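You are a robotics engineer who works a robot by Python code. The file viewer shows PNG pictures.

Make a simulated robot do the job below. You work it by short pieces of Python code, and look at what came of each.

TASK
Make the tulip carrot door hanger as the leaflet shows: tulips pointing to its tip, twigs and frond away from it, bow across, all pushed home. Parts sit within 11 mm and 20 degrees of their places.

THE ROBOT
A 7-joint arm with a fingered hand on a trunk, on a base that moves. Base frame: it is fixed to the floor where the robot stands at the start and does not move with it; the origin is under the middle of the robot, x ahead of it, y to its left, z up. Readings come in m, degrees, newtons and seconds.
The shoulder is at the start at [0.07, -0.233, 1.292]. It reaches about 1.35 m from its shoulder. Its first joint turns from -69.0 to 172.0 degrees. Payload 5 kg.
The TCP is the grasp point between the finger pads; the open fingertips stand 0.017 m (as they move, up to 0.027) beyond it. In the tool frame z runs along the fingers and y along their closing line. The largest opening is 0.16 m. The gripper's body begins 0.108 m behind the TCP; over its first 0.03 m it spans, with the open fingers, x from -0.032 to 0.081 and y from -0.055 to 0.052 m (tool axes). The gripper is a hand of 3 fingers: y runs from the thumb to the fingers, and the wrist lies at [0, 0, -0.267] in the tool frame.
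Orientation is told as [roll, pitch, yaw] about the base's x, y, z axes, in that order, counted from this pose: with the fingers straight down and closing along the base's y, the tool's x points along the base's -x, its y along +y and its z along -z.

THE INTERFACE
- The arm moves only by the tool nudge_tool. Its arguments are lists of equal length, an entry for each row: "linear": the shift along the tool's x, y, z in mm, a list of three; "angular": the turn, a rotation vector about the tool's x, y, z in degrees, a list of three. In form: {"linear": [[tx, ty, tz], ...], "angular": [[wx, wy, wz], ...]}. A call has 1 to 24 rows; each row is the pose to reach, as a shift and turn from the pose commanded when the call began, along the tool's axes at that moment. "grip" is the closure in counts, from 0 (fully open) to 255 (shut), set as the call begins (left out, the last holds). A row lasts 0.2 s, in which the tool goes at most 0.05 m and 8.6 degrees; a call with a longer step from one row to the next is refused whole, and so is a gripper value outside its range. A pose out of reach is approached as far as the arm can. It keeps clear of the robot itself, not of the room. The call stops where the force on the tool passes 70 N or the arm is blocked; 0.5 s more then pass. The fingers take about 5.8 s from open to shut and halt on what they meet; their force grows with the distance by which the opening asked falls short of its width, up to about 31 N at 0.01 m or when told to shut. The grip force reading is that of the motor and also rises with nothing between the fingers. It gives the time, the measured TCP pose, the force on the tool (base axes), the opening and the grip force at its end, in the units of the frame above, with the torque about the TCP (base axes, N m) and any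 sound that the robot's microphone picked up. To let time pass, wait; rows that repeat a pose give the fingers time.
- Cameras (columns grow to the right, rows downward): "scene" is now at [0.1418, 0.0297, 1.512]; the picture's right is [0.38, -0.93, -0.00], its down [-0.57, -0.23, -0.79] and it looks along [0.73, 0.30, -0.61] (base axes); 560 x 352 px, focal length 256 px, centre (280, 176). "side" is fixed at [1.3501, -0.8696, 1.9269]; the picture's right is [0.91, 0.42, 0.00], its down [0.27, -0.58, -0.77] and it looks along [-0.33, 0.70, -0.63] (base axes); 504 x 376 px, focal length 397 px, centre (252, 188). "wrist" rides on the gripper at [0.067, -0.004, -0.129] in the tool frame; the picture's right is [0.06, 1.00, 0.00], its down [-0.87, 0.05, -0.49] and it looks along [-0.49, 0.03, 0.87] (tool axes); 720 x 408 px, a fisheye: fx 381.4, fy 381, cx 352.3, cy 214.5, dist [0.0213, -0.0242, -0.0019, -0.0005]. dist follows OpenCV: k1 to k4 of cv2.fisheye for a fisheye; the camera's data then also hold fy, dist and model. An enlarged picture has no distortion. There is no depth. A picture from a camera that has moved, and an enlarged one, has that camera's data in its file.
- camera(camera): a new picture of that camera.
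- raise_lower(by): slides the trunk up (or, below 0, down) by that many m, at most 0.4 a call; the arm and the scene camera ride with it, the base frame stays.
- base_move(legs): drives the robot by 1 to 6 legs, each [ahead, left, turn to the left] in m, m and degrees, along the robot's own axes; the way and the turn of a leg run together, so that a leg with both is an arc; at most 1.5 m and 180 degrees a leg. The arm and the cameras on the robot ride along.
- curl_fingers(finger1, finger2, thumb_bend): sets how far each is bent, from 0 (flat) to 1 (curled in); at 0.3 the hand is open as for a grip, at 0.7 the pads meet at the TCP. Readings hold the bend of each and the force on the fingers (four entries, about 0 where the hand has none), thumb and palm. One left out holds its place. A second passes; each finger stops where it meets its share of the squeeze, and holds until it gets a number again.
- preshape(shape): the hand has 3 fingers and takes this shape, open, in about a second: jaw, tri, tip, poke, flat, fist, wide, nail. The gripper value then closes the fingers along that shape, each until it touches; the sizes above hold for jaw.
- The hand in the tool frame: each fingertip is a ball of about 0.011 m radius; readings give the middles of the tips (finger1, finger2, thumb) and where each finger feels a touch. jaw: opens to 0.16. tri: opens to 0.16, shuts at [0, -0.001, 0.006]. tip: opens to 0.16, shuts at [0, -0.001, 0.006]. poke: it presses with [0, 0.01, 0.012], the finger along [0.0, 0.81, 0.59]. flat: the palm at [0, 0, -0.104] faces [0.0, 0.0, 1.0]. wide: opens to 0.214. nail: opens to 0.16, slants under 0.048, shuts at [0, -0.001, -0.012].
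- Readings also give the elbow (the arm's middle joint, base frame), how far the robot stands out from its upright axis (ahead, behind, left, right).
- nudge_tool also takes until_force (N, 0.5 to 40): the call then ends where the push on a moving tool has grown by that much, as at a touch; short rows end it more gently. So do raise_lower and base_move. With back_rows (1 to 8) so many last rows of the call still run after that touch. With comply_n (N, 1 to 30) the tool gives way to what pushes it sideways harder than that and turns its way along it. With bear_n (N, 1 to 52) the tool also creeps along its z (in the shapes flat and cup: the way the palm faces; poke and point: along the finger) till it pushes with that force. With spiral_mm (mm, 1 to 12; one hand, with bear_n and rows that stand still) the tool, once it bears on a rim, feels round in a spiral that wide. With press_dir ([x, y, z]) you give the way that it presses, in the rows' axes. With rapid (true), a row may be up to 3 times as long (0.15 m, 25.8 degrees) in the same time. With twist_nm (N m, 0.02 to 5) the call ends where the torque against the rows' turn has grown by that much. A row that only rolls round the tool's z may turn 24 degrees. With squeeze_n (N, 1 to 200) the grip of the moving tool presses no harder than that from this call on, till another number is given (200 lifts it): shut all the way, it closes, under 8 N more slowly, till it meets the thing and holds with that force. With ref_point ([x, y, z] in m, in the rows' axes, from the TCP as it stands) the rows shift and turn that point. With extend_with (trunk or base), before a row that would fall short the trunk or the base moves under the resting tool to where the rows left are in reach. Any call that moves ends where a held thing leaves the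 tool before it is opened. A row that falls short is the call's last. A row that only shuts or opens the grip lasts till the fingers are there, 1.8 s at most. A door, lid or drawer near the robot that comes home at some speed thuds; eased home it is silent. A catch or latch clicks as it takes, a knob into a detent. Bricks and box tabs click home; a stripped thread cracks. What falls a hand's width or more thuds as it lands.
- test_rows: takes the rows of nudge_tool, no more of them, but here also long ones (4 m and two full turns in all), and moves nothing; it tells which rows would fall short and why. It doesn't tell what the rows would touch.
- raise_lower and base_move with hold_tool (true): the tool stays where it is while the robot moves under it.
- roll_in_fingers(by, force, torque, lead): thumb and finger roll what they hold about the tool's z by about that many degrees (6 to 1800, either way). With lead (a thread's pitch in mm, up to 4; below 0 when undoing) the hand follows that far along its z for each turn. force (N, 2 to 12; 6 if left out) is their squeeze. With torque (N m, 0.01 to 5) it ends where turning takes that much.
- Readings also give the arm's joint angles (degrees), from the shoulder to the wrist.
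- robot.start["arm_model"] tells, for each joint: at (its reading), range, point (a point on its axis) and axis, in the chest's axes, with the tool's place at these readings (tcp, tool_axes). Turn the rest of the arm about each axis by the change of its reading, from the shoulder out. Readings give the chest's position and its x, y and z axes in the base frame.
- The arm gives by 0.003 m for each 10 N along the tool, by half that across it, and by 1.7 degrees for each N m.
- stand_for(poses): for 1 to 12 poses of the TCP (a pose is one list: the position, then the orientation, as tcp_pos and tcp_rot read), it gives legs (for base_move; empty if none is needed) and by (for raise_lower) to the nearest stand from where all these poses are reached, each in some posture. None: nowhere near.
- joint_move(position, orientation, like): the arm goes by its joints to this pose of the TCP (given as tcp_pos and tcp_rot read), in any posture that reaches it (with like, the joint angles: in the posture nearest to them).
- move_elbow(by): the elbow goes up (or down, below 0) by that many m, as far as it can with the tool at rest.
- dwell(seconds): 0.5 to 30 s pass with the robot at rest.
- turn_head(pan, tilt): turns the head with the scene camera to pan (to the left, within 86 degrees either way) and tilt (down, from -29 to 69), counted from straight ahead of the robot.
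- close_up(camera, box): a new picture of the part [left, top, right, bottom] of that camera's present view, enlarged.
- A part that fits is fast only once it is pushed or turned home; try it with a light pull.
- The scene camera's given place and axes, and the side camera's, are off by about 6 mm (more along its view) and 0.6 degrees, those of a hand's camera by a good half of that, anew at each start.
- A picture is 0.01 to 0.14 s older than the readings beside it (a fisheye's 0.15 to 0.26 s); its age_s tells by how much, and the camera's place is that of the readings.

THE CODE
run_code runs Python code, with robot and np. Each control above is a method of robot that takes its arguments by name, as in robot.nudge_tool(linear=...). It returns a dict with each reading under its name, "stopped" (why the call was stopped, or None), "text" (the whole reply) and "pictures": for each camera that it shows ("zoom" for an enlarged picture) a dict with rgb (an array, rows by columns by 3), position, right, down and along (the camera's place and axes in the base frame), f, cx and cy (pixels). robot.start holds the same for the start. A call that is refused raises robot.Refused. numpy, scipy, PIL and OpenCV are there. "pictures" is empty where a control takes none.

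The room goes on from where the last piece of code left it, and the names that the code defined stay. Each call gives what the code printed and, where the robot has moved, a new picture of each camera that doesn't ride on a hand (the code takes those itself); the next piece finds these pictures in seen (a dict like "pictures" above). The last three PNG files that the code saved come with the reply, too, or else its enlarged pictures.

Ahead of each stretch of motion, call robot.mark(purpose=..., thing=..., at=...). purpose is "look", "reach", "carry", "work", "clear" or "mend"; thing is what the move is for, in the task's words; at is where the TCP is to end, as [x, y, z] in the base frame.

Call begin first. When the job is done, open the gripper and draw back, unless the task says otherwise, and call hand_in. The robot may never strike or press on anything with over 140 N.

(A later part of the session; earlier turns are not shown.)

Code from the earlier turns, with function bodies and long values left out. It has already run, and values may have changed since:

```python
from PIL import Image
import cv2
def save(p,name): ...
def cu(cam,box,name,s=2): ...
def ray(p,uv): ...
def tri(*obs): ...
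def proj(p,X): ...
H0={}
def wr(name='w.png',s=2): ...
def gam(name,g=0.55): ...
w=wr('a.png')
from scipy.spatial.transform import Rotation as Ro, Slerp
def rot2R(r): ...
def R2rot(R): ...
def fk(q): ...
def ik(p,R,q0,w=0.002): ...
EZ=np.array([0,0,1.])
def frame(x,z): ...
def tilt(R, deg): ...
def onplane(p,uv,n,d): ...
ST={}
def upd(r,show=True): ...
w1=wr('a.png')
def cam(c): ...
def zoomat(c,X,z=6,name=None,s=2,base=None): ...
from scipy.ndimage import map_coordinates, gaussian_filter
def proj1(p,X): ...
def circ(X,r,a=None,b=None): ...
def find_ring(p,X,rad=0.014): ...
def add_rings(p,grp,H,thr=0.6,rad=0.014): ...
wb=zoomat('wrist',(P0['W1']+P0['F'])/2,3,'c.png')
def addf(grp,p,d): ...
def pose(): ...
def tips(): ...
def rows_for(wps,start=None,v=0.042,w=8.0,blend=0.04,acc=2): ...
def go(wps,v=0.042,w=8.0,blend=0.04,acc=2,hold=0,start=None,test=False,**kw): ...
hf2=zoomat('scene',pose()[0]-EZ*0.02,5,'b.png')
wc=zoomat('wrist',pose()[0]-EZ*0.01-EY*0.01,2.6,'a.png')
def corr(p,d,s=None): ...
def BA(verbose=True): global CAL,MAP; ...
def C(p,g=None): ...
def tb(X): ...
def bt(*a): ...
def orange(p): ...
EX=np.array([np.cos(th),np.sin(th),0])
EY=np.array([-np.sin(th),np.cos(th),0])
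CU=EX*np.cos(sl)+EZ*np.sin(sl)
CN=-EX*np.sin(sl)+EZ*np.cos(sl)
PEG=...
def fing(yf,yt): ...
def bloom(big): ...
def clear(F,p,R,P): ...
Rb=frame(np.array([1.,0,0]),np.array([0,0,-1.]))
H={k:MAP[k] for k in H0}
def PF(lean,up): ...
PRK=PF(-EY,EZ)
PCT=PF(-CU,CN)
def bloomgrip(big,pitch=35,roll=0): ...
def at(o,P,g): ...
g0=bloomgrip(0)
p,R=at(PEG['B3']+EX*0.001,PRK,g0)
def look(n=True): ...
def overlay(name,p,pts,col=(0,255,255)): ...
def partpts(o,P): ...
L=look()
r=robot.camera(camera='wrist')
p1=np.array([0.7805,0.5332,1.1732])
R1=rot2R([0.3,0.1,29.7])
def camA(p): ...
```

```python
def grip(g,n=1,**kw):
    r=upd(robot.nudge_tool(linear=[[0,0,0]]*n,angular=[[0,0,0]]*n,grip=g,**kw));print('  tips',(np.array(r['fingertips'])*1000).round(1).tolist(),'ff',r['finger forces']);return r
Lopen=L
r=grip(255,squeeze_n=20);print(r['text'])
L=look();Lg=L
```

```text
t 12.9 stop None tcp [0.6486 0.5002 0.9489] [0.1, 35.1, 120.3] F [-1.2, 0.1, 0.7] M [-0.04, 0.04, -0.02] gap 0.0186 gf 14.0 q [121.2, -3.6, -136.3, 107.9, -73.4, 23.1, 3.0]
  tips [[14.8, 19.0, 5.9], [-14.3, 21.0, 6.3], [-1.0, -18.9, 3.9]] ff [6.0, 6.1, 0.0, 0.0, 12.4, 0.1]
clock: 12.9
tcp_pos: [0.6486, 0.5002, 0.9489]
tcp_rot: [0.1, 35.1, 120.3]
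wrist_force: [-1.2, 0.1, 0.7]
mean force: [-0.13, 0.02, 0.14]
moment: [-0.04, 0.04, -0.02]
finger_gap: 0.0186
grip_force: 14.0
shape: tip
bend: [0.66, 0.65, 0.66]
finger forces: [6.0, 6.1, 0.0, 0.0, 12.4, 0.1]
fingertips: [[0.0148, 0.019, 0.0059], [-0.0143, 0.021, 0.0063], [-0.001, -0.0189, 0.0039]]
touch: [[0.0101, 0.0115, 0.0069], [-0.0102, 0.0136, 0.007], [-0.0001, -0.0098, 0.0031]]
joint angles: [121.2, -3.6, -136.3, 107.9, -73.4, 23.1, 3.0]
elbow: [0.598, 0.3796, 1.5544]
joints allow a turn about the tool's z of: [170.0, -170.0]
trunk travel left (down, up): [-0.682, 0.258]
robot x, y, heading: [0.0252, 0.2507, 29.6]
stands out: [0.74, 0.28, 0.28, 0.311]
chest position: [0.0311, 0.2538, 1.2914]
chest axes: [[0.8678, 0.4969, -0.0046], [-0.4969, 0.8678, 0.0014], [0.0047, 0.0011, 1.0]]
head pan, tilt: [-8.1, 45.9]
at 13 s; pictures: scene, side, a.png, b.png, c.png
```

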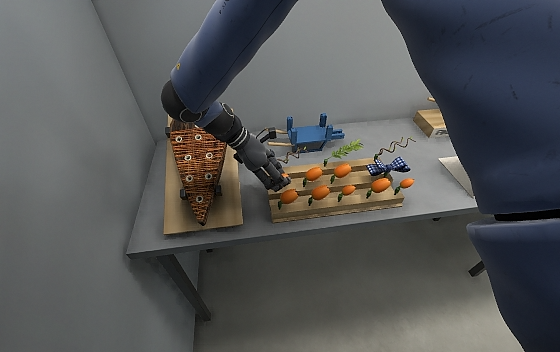

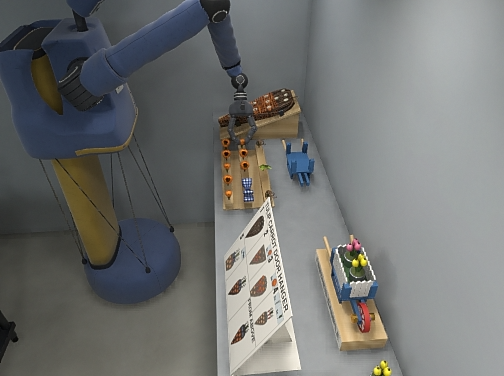

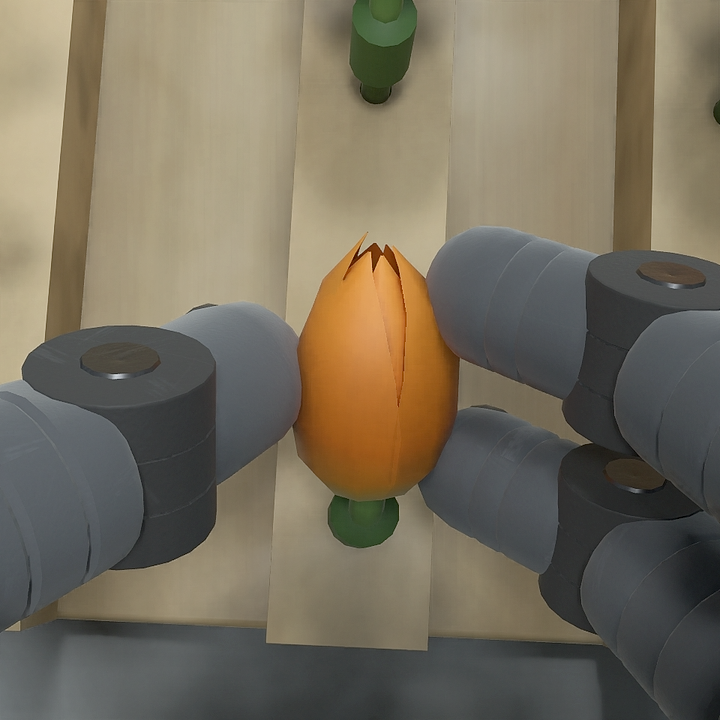

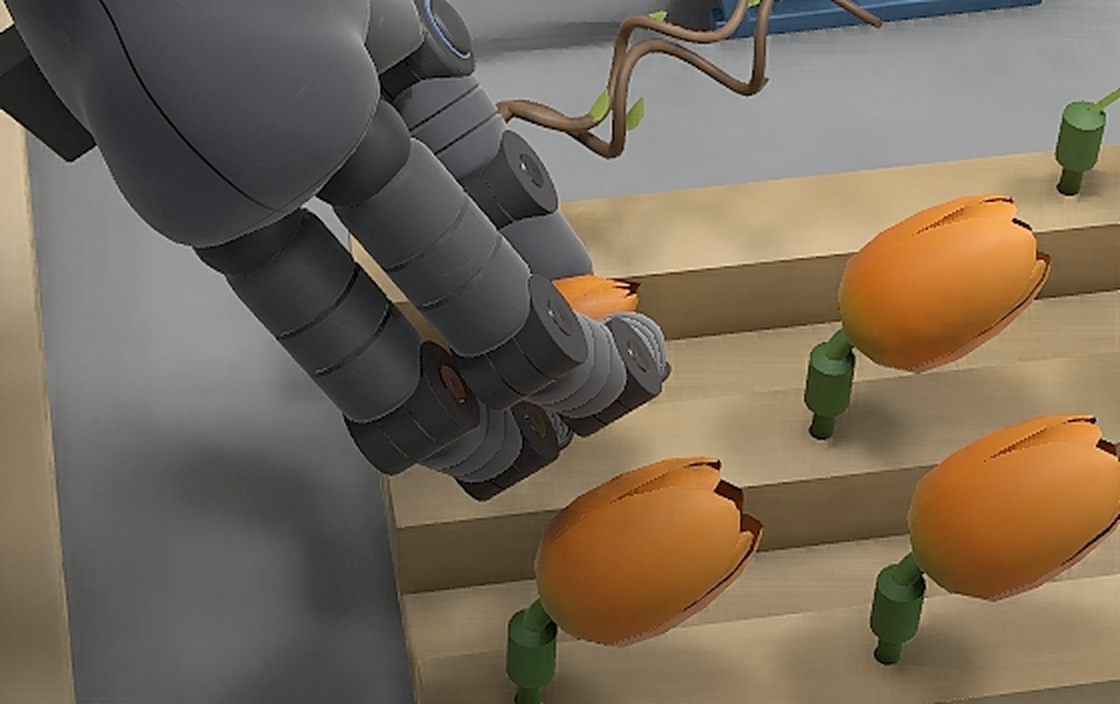

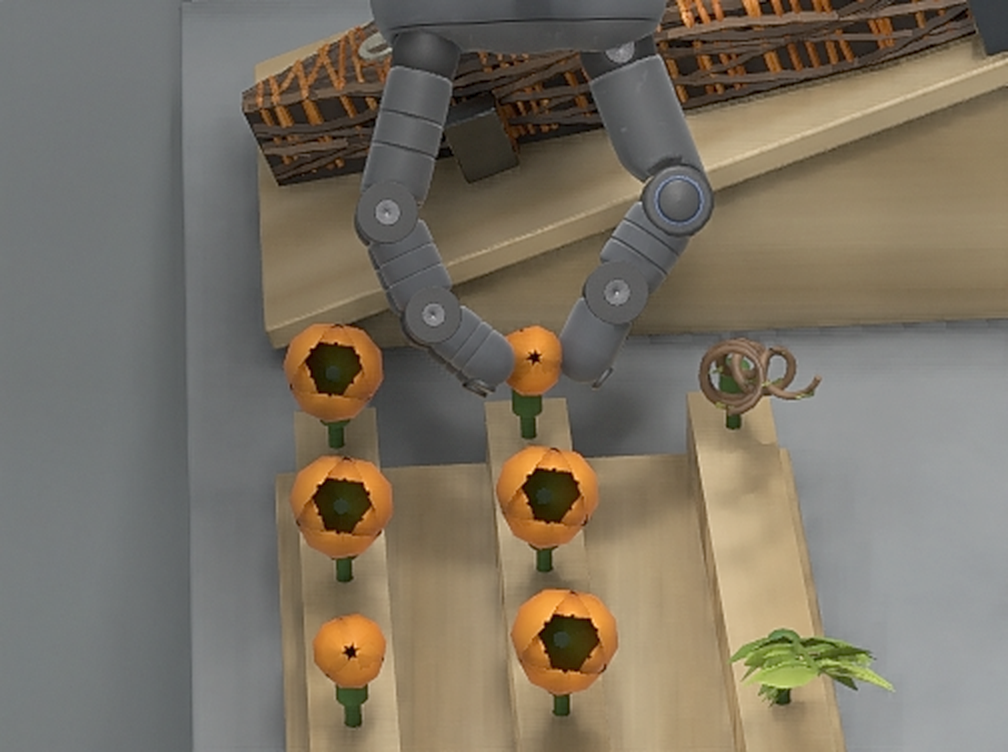

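```python
CMD=[(Lopen[0]['tcp']+Lg[0]['tcp'])/2,Ro.from_matrix([Lopen[0]['R'],Lg[0]['R']]).mean().as_matrix()]
def fuse(k=0.35):
    p,R=pose();CMD[0]=CMD[0]+k*(p-CMD[0]);CMD[1]=CMD[1]@Ro.from_rotvec(k*Ro.from_matrix(CMD[1].T@R).as_rotvec()).as_matrix()
def mv(wps,free=True,**kw):
    r=go(wps,start=tuple(CMD),**kw)
    if r is None: return
    if r['stopped'] or np.linalg.norm(pose()[0]-wps[-1][0])>0.012: print('  NOTE',r['text'][:300]);fuse(1.0)
    else:
        CMD[:]=[wps[-1][0].copy(),wps[-1][1].copy()]
        if free: fuse()
    return r
p0,R_0=CMD;ph,Rh=at(H['tip']+CN*0.05,PCT,g0)
robot.mark(purpose='carry',thing='small tulip',at=list(ph-CN*0.06))
r=mv([(p0+EZ*0.045,R_0),(p0+EZ*0.125,R_0),(ph+CN*0.03,Rh),(ph,Rh)],blend=[0.001,0.04,0.03],acc=2,w=8.4)
print(r['finger forces'],r['fingertips'])
def look2(X):
    p,R=pose()
    a=zoomat('wrist',p+R[:,2]*0.01,2.8,'a.png',s=2);gam('a.png',.75)
    b=zoomat('scene',X,6,'b.png');gam('b.png',.75)
    c=zoomat('side',X,6,'c.png');gam('c.png',.75)
    return a,b,c
L=look2(H['tip']+CN*0.04)
for n,q in zip('abc',L): overlay(n+'.png',q,partpts(H['tip']+CN*0.05,PCT));overlay(n+'.png',q,circ(H['tip'],.0105)[::6],(255,0,0))
```

```text
t 16.6 stop None tcp [0.4468 0.6525 1.0399] [0.1, 14.9, 30.0] F [0.4, 0.8, -0.1] M [-0.01, 0.0, -0.01] gap 0.018 gf 19.8 q [116.1, 7.7, -108.5, 108.5, -64.7, 34.2, 101.7]
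  rows 16 err mm [ 2.3 -1.2 -0.3] deg [-0.15 -0.1   0.17]
[7.6, 8.4, 0.0, 0.1, 16.7, 0.1] [[0.0148, 0.019, 0.0059], [-0.0145, 0.0202, 0.0065], [-0.001, -0.0189, 0.0039]]
at 17 s; pictures: scene, side, a.png, b.png, c.png
```

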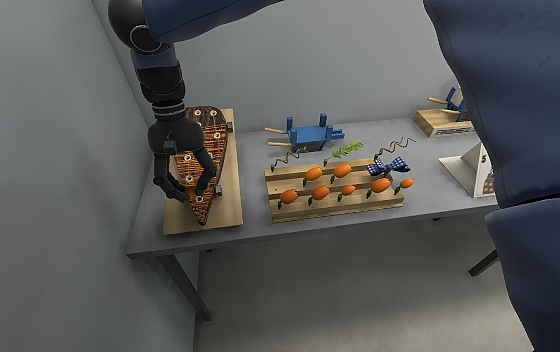

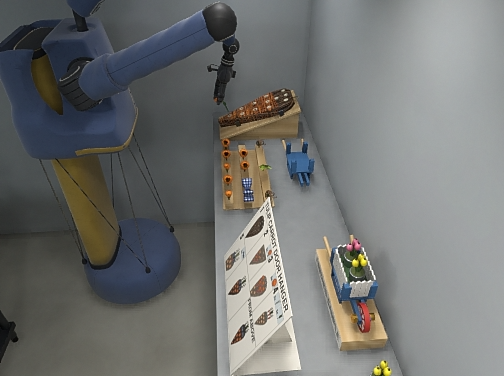

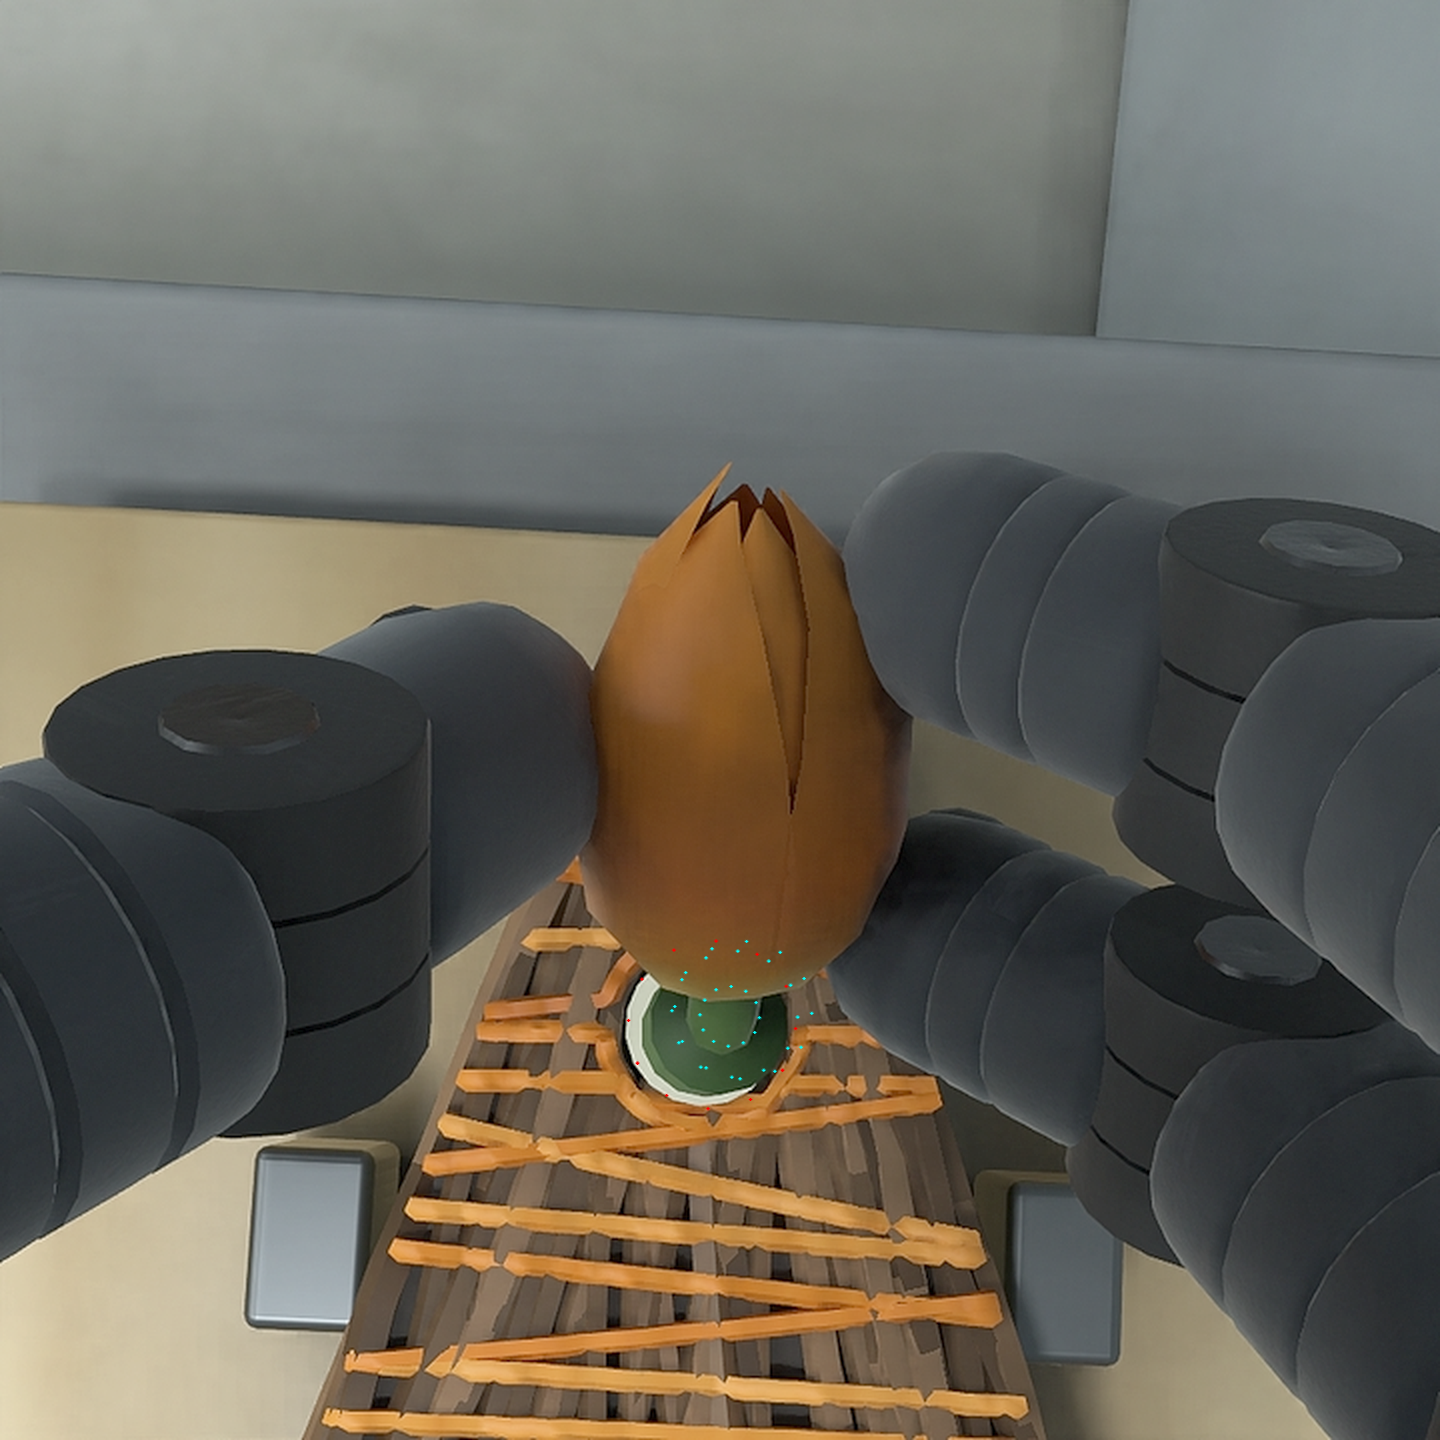

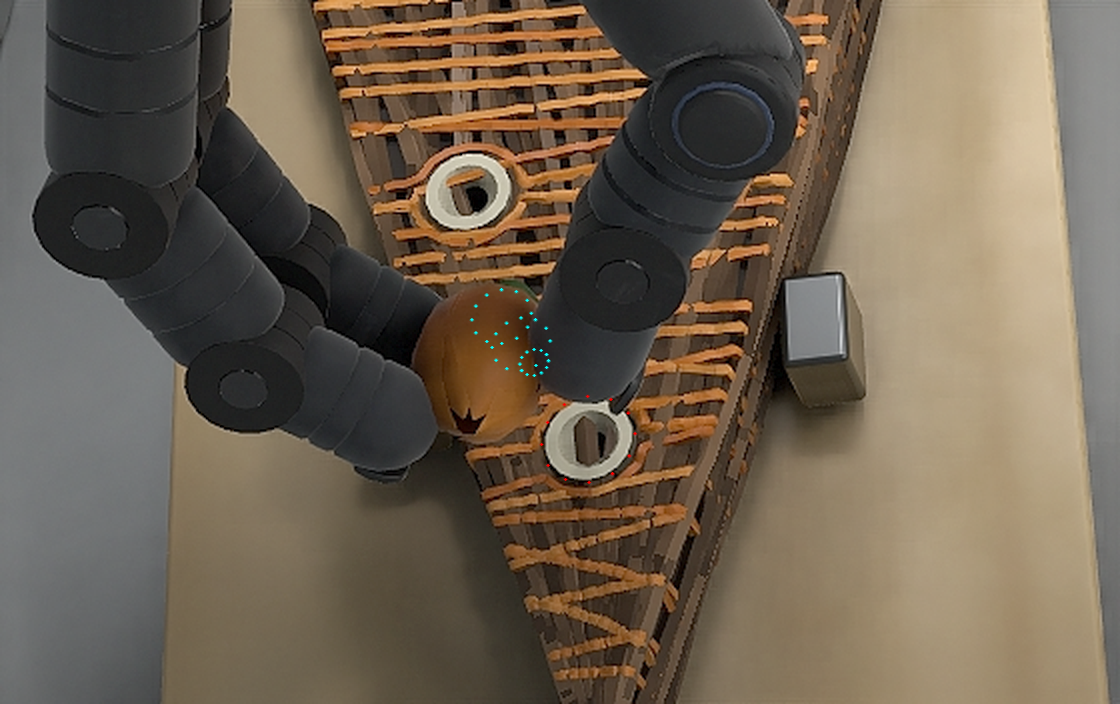

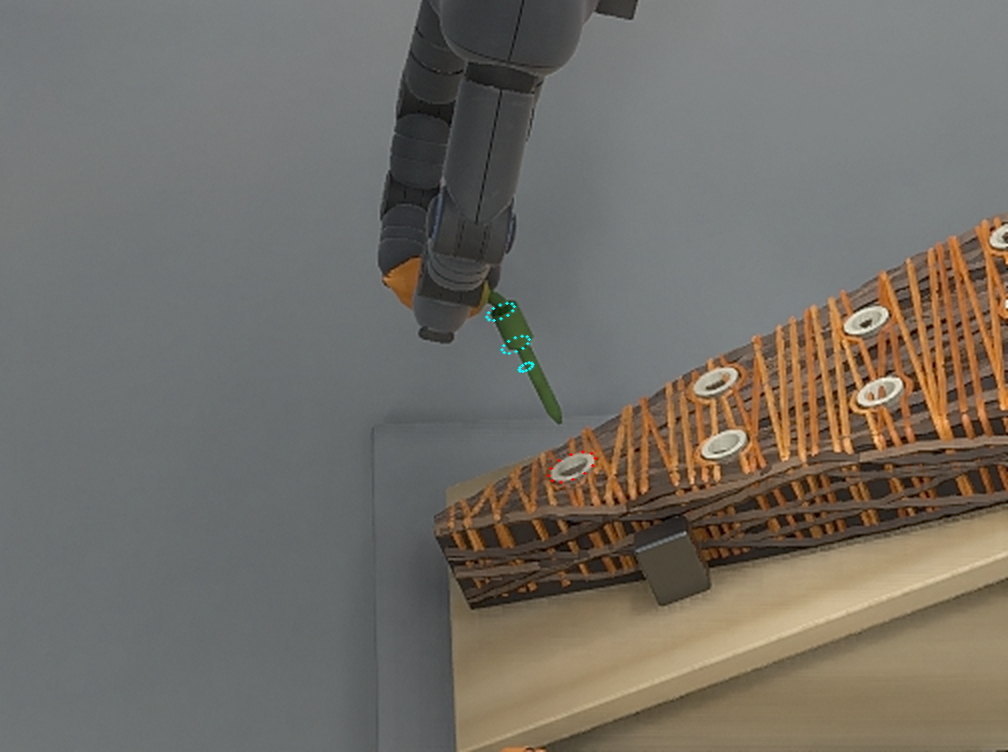

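```python
CF=np.stack([CU,EY,CN],1)
def green(p,k=1.12):
    im=gaussian_filter(p['rgb'].astype(float),(0.5,0.5,0));return (im[...,1]>k*im[...,0])&(im[...,1]>k*im[...,2])&(im[...,1]-im[...,0]>2)
def collar_wrist(p,X):
    q=C(p);c=proj1(q,X);r=0.006*q['f']/((X-q['position'])@q['along'])
    m=green(p);yy,xx=np.mgrid[:m.shape[0],:m.shape[1]];m&=np.hypot(xx-c[0],yy-c[1])<2.6*r
    g=gaussian_filter(m.astype(float),1);a=np.radians(np.arange(-15,196,5));e=np.c_[np.cos(a),np.sin(a)]
    def sc(c):
        i=c+e*(r-1.5)-.5;o=c+e*(r+1.5)-.5
        return (map_coordinates(g,i.T[::-1],order=1)-map_coordinates(g,o.T[::-1],order=1)).mean()
    b=max((c+[i,j] for i in np.arange(-40,40,1.) for j in np.arange(-40,40,1.)),key=sc);return b,sc(b)
def ringshift(p,keys,thr):
    q=C(p);d=[]
    for k in keys:
        r=find_ring(q,H[k],0.004)
        if r and r[1]>thr: d.append(r[0]-proj1(q,H[k]))
    return np.median(d,0) if d else np.zeros(2),len(d)
def peg_side(p,hole,v,h,lo=-0.024,hi=0.024):
    q=dict(C(p),s=1);m=green(p,1.15);yy,xx=np.nonzero(m)
    P=np.array([(onplane(q,(x+.5,y+.5),EY,H[hole]@EY+v)-H[hole])@CF for x,y in zip(xx,yy)])
    P=P[(np.abs(P[:,0])<0.016)&(P[:,2]>h-0.04)&(P[:,2]<h+hi)]
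    rows=[(z,P[np.abs(P[:,2]-z)<0.002,0].mean()) for z in np.arange(h+lo,h+hi-0.002,0.004) if (np.abs(P[:,2]-z)<0.002).any()]
    z,u=np.array(rows).T;k=np.polyfit(z-h,u,1)
    print('side: u',(u*1000).round(1),'tilt',np.degrees(k[0]).round(1),'u top/tip',(np.polyval(k,[.027,-.027])*1000).round(1),'tip h',(P[:,2].min()*1000).round(1))
    return k,P[:,2].min()
def measure(L,hole,h):
    X=H[hole]+CN*(h+0.027);b,s=collar_wrist(L[0],X);d,n=ringshift(L[0],list(H),0.25)
    q=dict(C(L[0]),s=1);off=onplane(q,proj1(q,H[hole])+d,CN,H[hole]@CN)-H[hole]
    c=(onplane(q,b,CN,X@CN)-X-off)@CF;print('wrist: collar px',b.round(1),round(s,2),'ring off',(off@CF*1000).round(1),n,'collar',(c*1000).round(1))
    print('side ring',ringshift(L[2],list(H),0.45))
    k,t=peg_side(L[2],hole,c[1],h);return c,k,t
c,k,t=measure(L,'tip',0.05)
for q in (Lopen[0],Lg[0],L[0]): print(q['f'],q['cx'],q['cy'])
```

```text
wrist: collar px [355.7 515. ] 0.54 ring off [ 0.1 -0.9 -0. ] 1 collar [ 1.7 -1.8  0. ]
side ring (array([ 0.0566, -0.0575]), 5)
side: u [3.2 3.4 3.4 3.2 3.  2.9 2.8 2.7 2.5 2.1 2.4 2.5] tilt -1.5 u top/tip [2.1 3.5] tip h 21.7
1006.0 345.0 434.5
1007.2 358.1 430.3
1006.6 355.1 429.5
at 17 s; pictures: none, as the robot has not moved
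```

```python
def rel(poses):
    p0,Rs=CMD
    return [(Rs.T@(p-p0)*1000).round(2).tolist() for p,R in poses],[Ro.from_matrix(Rs.T@R).as_rotvec(degrees=True).round(3).tolist() for p,R in poses]
def aligned(hole,h,du,dv,tilt_deg,yaw=0,roll=0):
    # pose of the TCP with the part's origin on the eyelet's top; du,dv: offset of the collar top
    X=H[hole]+CN*(h+0.027)+CU*du+EY*dv
    D=(Ro.from_rotvec(CN*np.radians(-yaw))*Ro.from_rotvec(CU*np.radians(roll))*Ro.from_rotvec(-EY*np.radians(tilt_deg))).as_matrix()
    return H[hole]+CN*0.027+D@(CMD[0]-X),D@CMD[1]
def report(r):
    p,R=pose();F=np.array(r.get('mean force',r['wrist_force']))
    print('  uvh',((p-SEAT[0])@CF*1000).round(1),'F uvn',(F@CF).round(1),'ff',r['finger forces'],{k:v for k,v in r.items() if k not in robot.start and k not in('touch','mean force',"joints allow a turn about the tool's z of")})
def down(hs,**kw):
    poses=[(SEAT[0]+CN*h/1000,SEAT[1]) for h in hs];Lr,A=rel(poses)
    r=upd(robot.nudge_tool(linear=Lr,angular=A,**kw));report(r)
    if r['stopped'] or 'bear_n' in kw:
        F=np.array(r['wrist_force'])@CN
        CMD[:]=[SEAT[0]+CN*((pose()[0]-SEAT[0])@CN-max(F,0)*0.00025),SEAT[1].copy()]
    else: CMD[:]=[poses[-1][0],SEAT[1].copy()]
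    return r
SEAT=aligned('tip',0.05,0.002,-0.0014,-1.5)
print((SEAT[0]+CN*.05-CMD[0])@CF)
robot.mark(purpose='work',thing='small tulip',at=list(SEAT[0]-CN*0.011))
r=down([45,38,31,26,22,18.5,15,12,9,6,3,0,-2.5,-5,-7.5,-10,-12,-14],until_force=5)
L=look2(H['tip']+CN*0.03)
for n,q in zip('c',L[2:]): overlay(n+'.png',q,partpts(H['tip']+CN*((pose()[0]-SEAT[0])@CN),PCT))
```

```text
[-0.0013  0.0014  0.0005]
t 20.9 stop stopped in row 18: the force on the tool changed by as much as was asked; the commanded pose now lies on the row's line, as far along as the tool got tcp [0.4614 0.6633 0.9847] [0.0, 16.5, 30.1] F [-0.1, -1.6, 0.3] M [0.07, 0.04, 0.04] gap 0.0184 gf 20.5 q [112.0, 6.3, -111.8, 104.9, -63.6, 32.4, 98.5]
  uvh [ 0.8 -0.2 -9.2] F uvn [-0.7 -1.3  0.6] ff [9.4, 9.9, 0.0, 0.0, 20.1, 0.0] {'heard': 'snap', 'stopped in row 18': "the force on the tool changed by as much as was asked; the commanded pose now lies on the row's line, as far along as the tool got"}
at 21 s; pictures: scene, side, a.png, b.png, c.png
```

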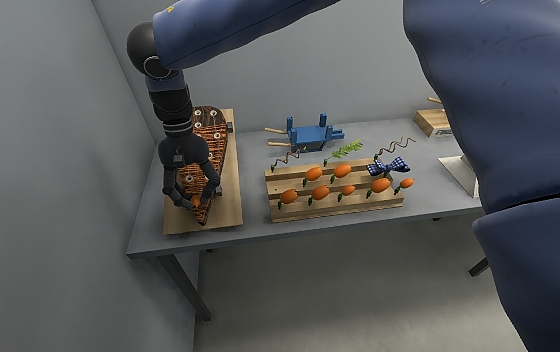

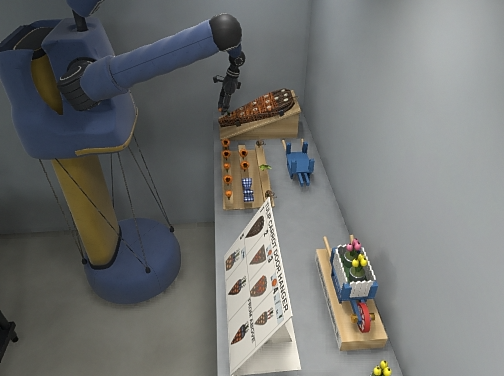

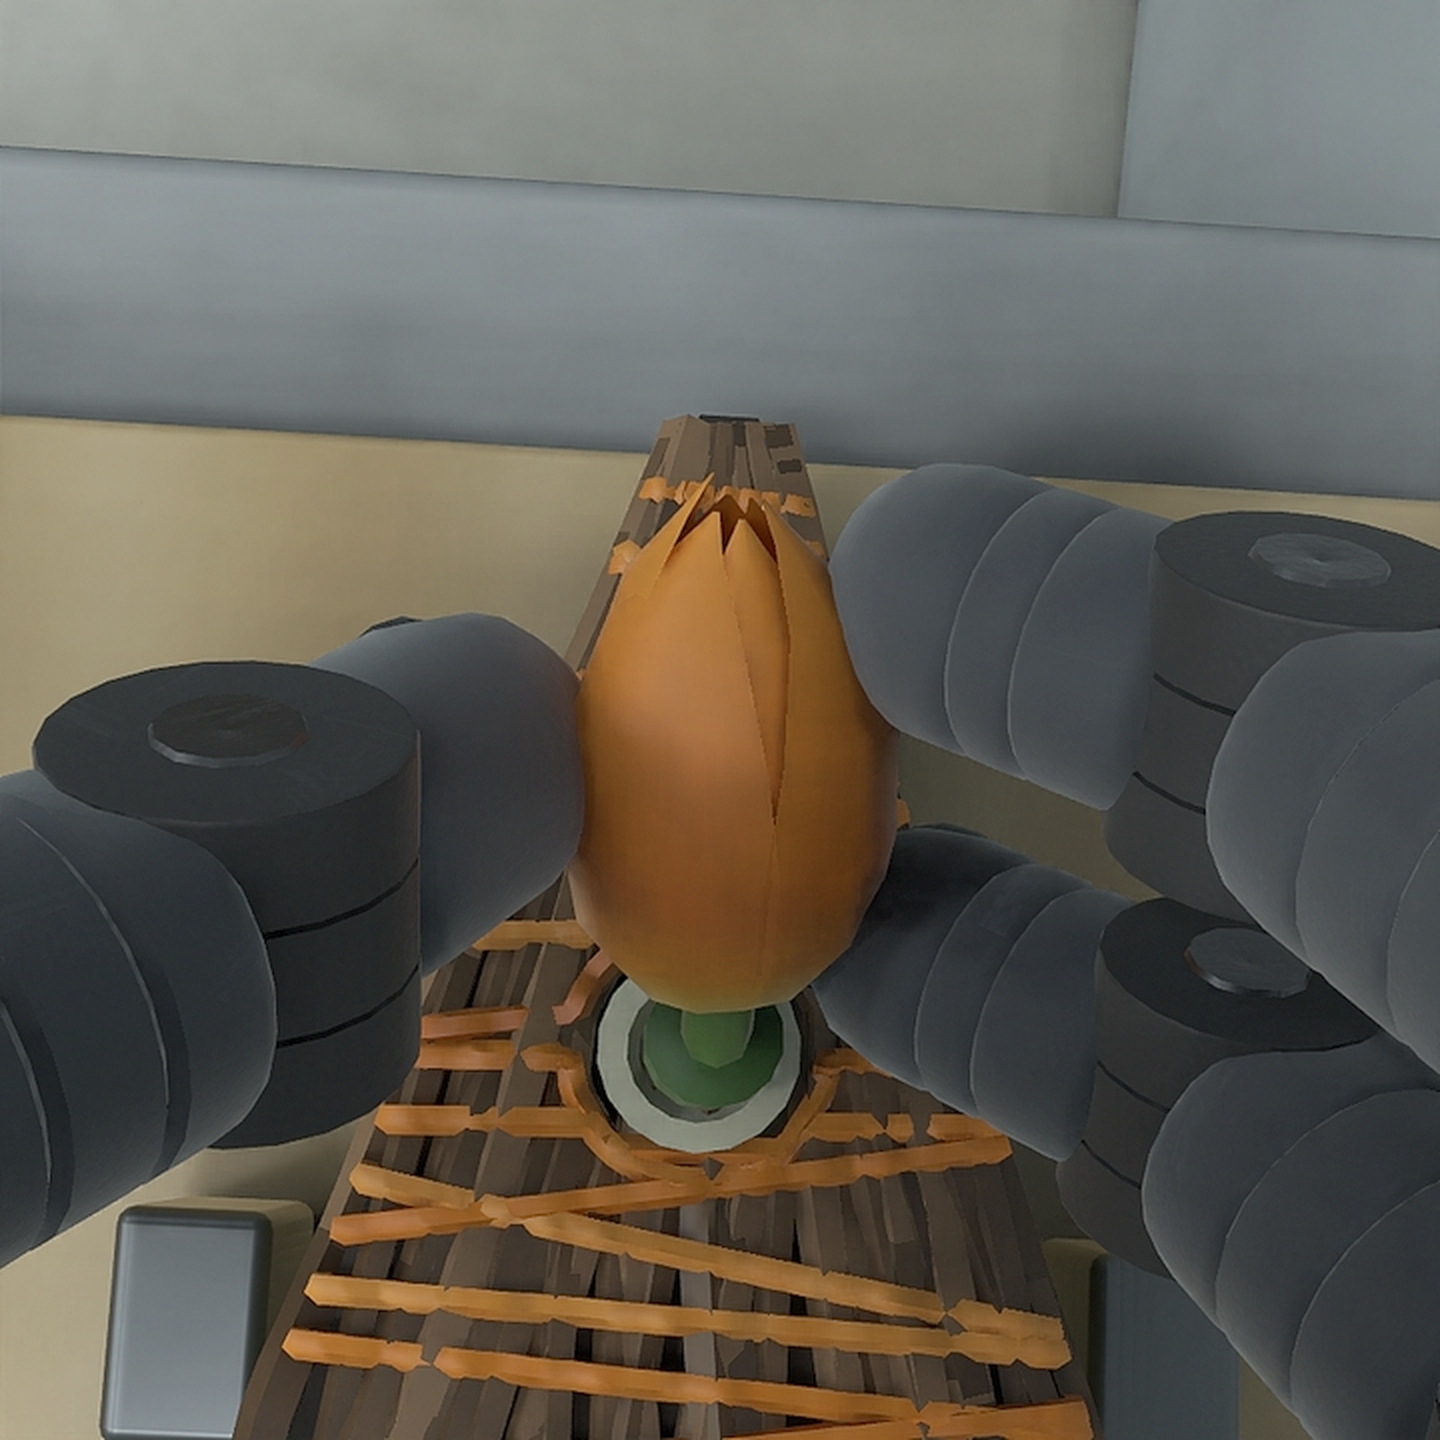

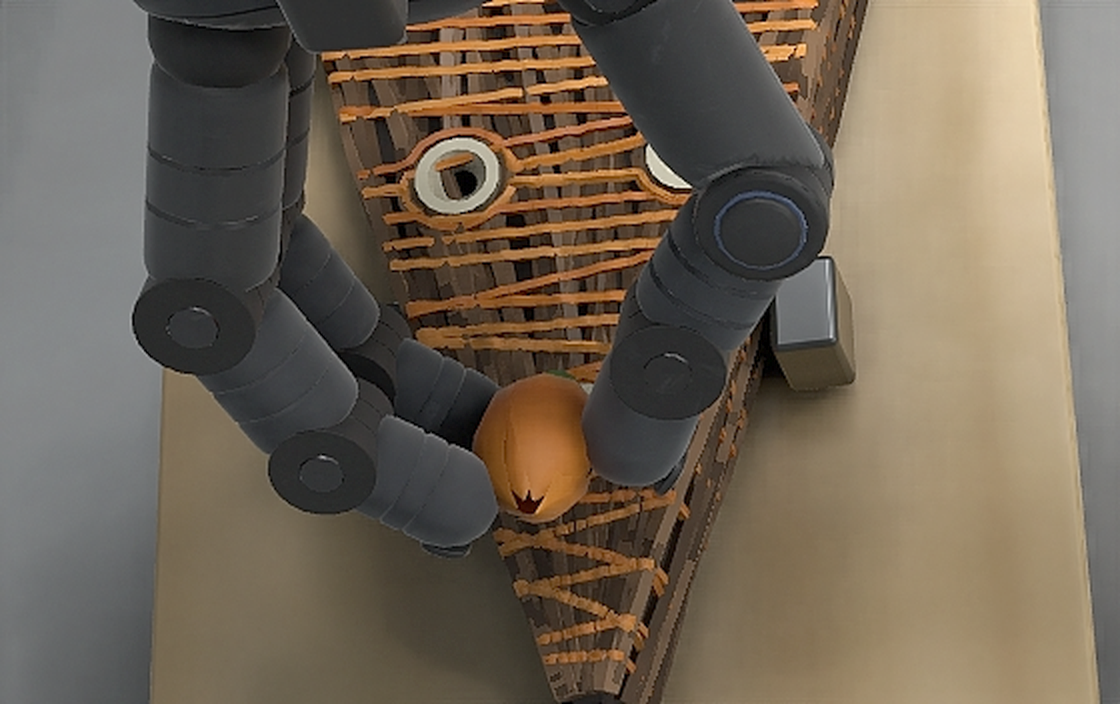

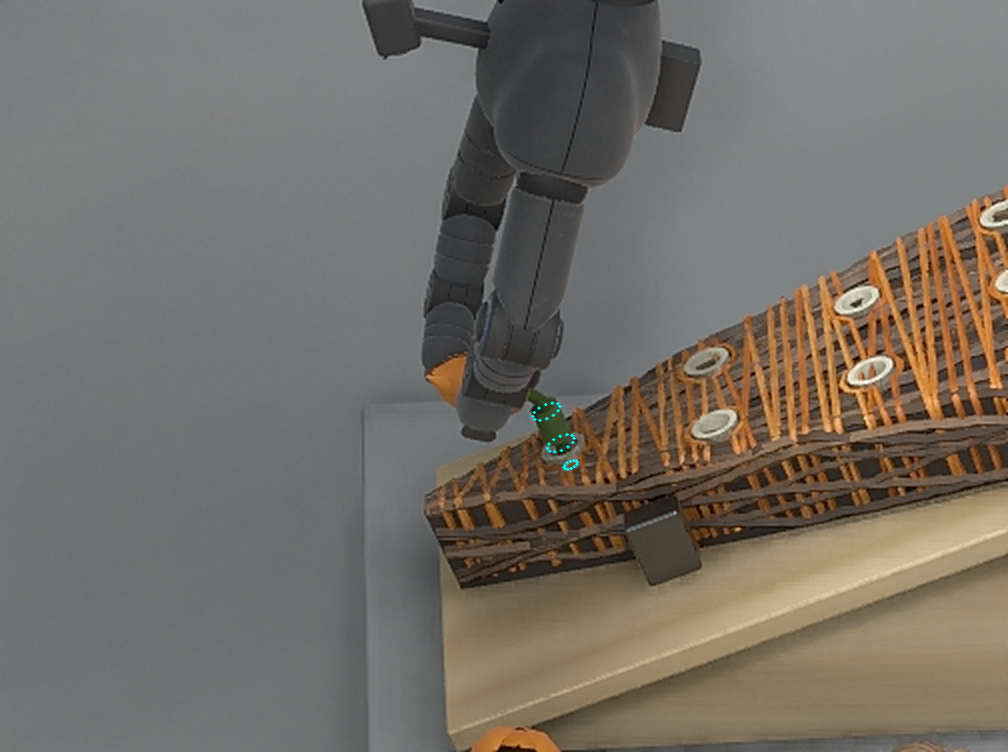

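```python
h0=(CMD[0]-SEAT[0])@CN*1000;print(h0)
r=down([h0-1.5,h0-3,h0-3,h0-3])
r=down([h0-1,h0+0.5,h0+1.3,h0+1.3,h0+1.3])
```

```text
-9.340006323152616
t 21.7 stop None tcp [0.4614 0.6633 0.9842] [0.0, 16.4, 30.2] F [-1.4, -2.5, 8.5] M [0.0, 0.08, 0.06] gap 0.0186 gf 20.0 q [111.9, 6.3, -111.8, 104.8, -63.6, 32.4, 98.4]
  uvh [ 0.6 -0.2 -9.7] F uvn [ 1.  -2.   8.2] ff [10.8, 9.6, 0.1, 0.0, 20.7, 0.0] {}
t 22.8 stop None tcp [0.4612 0.6633 0.9848] [-0.1, 16.4, 30.1] F [2.5, 1.2, -3.5] M [0.04, 0.03, 0.04] gap 0.0182 gf 19.5 q [112.0, 6.3, -111.6, 105.0, -63.7, 32.3, 98.6]
  uvh [ 0.6 -0.1 -9. ] F uvn [ 1.5 -1.2 -3.1] ff [8.5, 10.7, 0.0, 0.1, 20.1, 0.0] {}
at 23 s; pictures: scene, side
```

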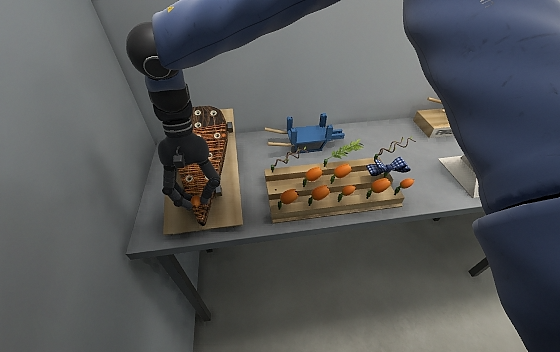

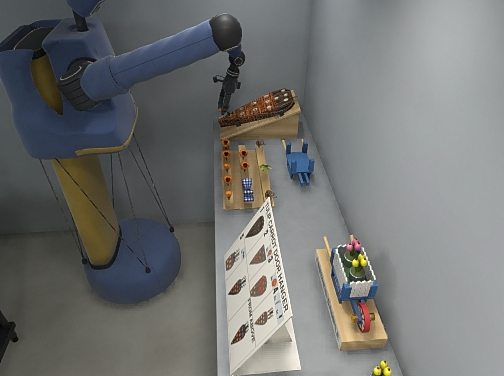

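```python
def reach(name,g,thing,opening,zt=1.05,back=0.055,**kw):
    p,R=at(PEG[name]+EX*0.0007,PRK,g);p0,R_0=CMD
    up=p0-R_0[:,2]*back;top=np.r_[p[:2],zt]
    robot.mark(purpose='reach',thing=thing,at=list(p))
    return mv([(up,R_0),(top,R),(p,R)],blend=[0.025,0.04],w=8.4,grip=opening,**kw)
robot.mark(purpose='clear',thing='small tulip',at=list(CMD[0]-CMD[1][:,2]*0.05))
r=grip(199)
r=reach('B2',g0,'small tulip',199,test=True)
r=reach('B2',g0,'small tulip',199)
L=look()
```

```text
t 24.0 stop None tcp [0.4607 0.6629 0.9851] [-0.2, 16.4, 29.9] F [-0.4, 0.9, 0.5] M [0.02, 0.02, -0.02] gap 0.0356 gf 0.1 q [112.0, 6.3, -111.6, 105.0, -63.8, 32.4, 98.7]
  tips [[14.9, 28.0, 5.6], [-15.4, 28.7, 5.9], [-0.2, -29.5, 5.7]] ff [0.1, 0.0, 0.0, 0.1, 0.1, 0.1]
20 every row is in reach
fingertips at the last pose, as now bent (base frame): [[0.749, 0.125, 0.954], [0.737, 0.146, 0.937], [0.793, 0.165, 0.946]]
t 28.5 stop None tcp [0.7643 0.1512 0.9504] [-0.1, 34.9, 120.0] F [-0.4, -1.0, 0.6] M [0.01, 0.02, 0.01] gap 0.0356 gf 0.2 q [125.1, 34.5, -146.6, 126.9, -80.9, -2.8, -11.1]
  rows 20 err mm [-1.  -1.1  0.3] deg [-0.   -0.1   0.15]
at 28 s; pictures: scene, side, a.png, b.png, c.png
```

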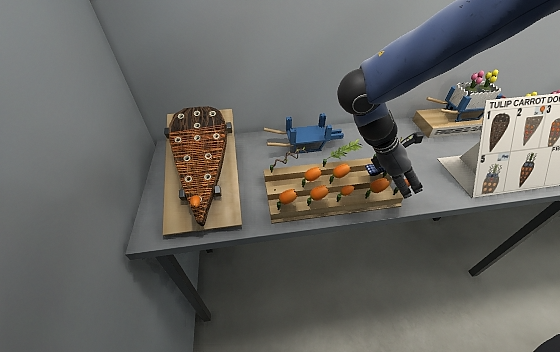

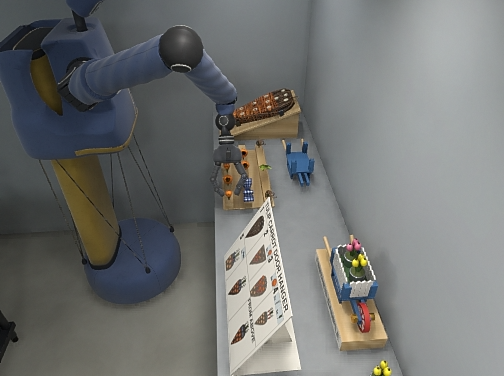

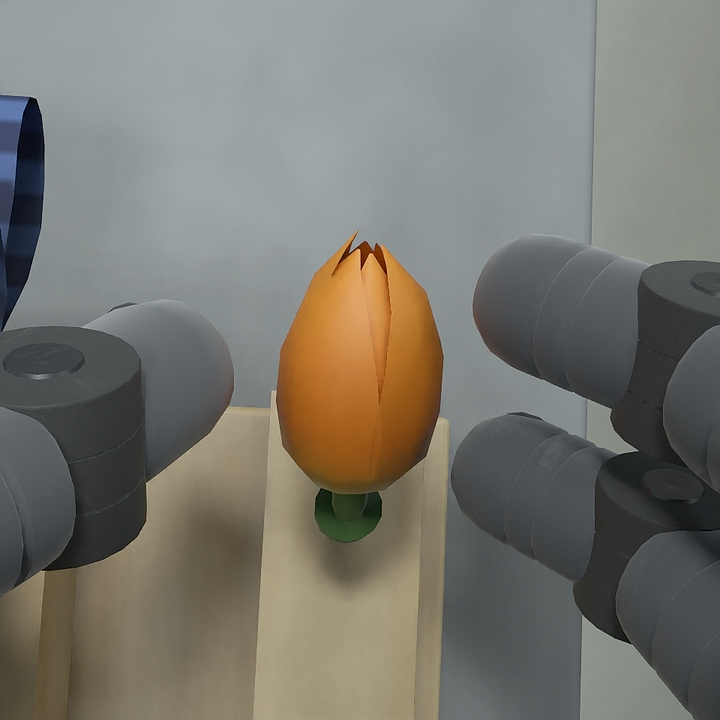

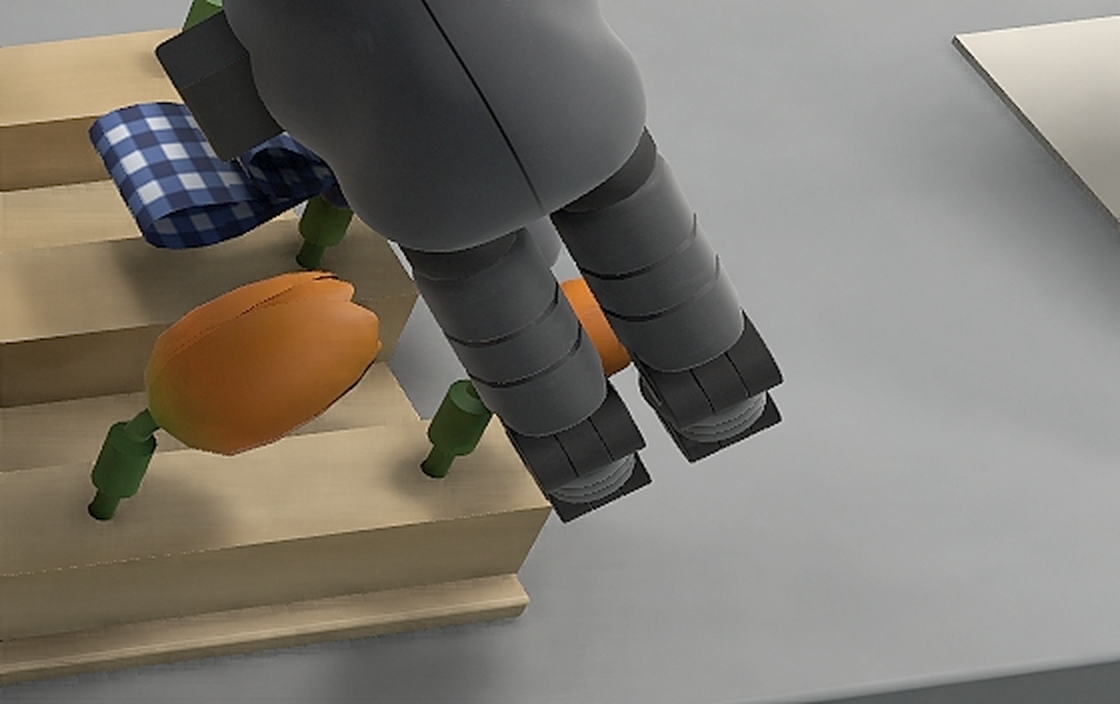

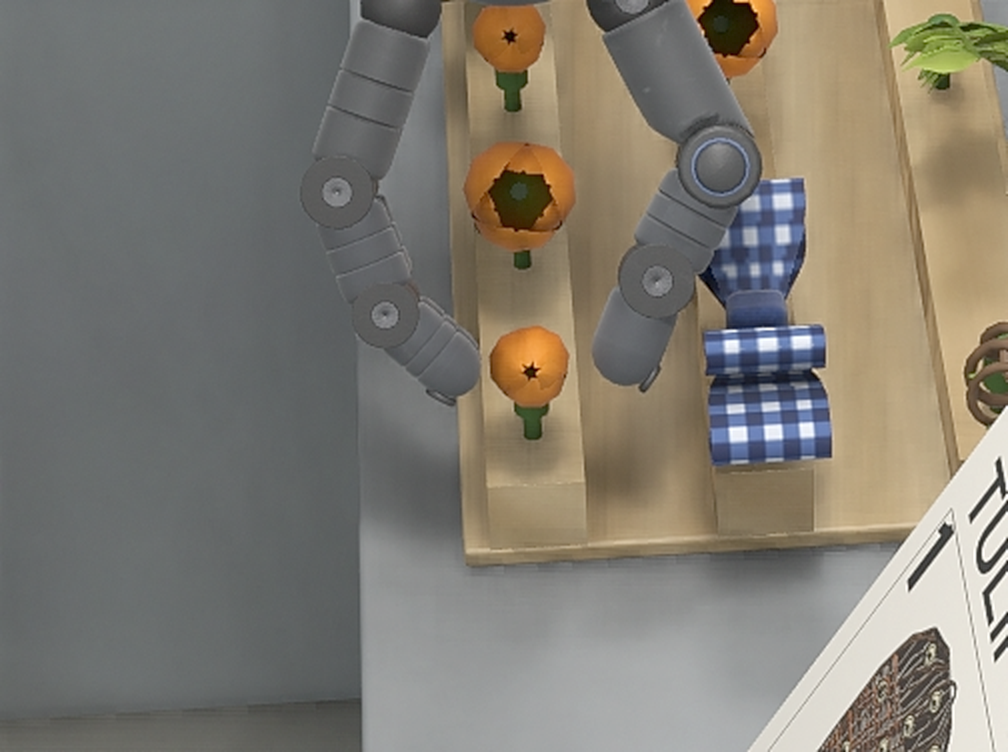

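```python
def carry(hole,g,thing,P=PCT,lift=0.15,h=0.05,over=0.04,**kw):
    p0,R_0=CMD;ph,Rh=at(H[hole]+CN*h,P,g)
    robot.mark(purpose='carry',thing=thing,at=list(ph-CN*(h+0.009)))
    r=mv([(p0+EZ*0.04,R_0),(p0+EZ*lift,R_0),(ph+CN*over,Rh),(ph,Rh)],blend=[0.001,0.04,0.03],acc=2,w=8.4,**kw)
    if r: print(r['finger forces'],r['fingertips'],r.get('heard'))
    return r
def hoverlook(hole,h=0.05,P=PCT):
    X=H[hole]+CN*0.04;p,R=pose()
    a=zoomat('wrist',p+R[:,2]*0.01,2.8,'a.png',s=1);gam('a.png',.75)
    c=zoomat('side',X,6,'c.png');gam('c.png',.75)
    overlay('c.png',c,partpts(H[hole]+CN*h,P))
    return a,None,c
r=grip(255,squeeze_n=20)
r=carry('b_l',g0,'small tulip')
L=hoverlook('b_l');c,k,t=measure(L,'b_l',0.05)
```

```text
t 30.2 stop None tcp [0.7654 0.1523 0.9504] [-0.1, 34.7, 120.1] F [0.3, 0.1, 0.2] M [0.0, -0.02, 0.0] gap 0.0187 gf 15.2 q [125.1, 34.6, -146.6, 126.9, -80.8, -2.8, -11.1]
  tips [[15.4, 18.8, 6.2], [-14.9, 20.3, 5.8], [0.5, -19.1, 4.2]] ff [4.8, 6.8, 0.0, 0.1, 12.4, 0.1]
t 34.9 stop None tcp [0.4844 0.7076 1.0622] [-0.2, 15.0, 30.1] F [-0.4, -0.9, 0.3] M [0.04, 0.0, 0.0] gap 0.0174 gf 20.2 q [117.3, 3.6, -110.5, 97.7, -67.1, 39.3, 94.0]
  rows 21 err mm [ 0.6  0.5 -0.4] deg [0.18 0.   0.08]
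[7.7, 9.1, 0.1, 0.0, 17.7, 0.1] [[0.0154, 0.0188, 0.0062], [-0.0149, 0.0203, 0.0058], [0.0005, -0.0191, 0.0042]] None
wrist: collar px [367.9 499.2] 0.67 ring off [-2.1  1.6 -0. ] 2 collar [-0.9 -0.9  0. ]
side ring (array([-0.0418, -0.0813]), 7)
side: u [-1.  -1.2 -1.2 -1.3 -1.4 -1.2 -1.2 -1.3 -1.5 -1.5 -1.4 -1.3] tilt -0.4 u top/tip [-1.5 -1.1] tip h 20.3
at 35 s; pictures: scene, side, a.png, c.png
```

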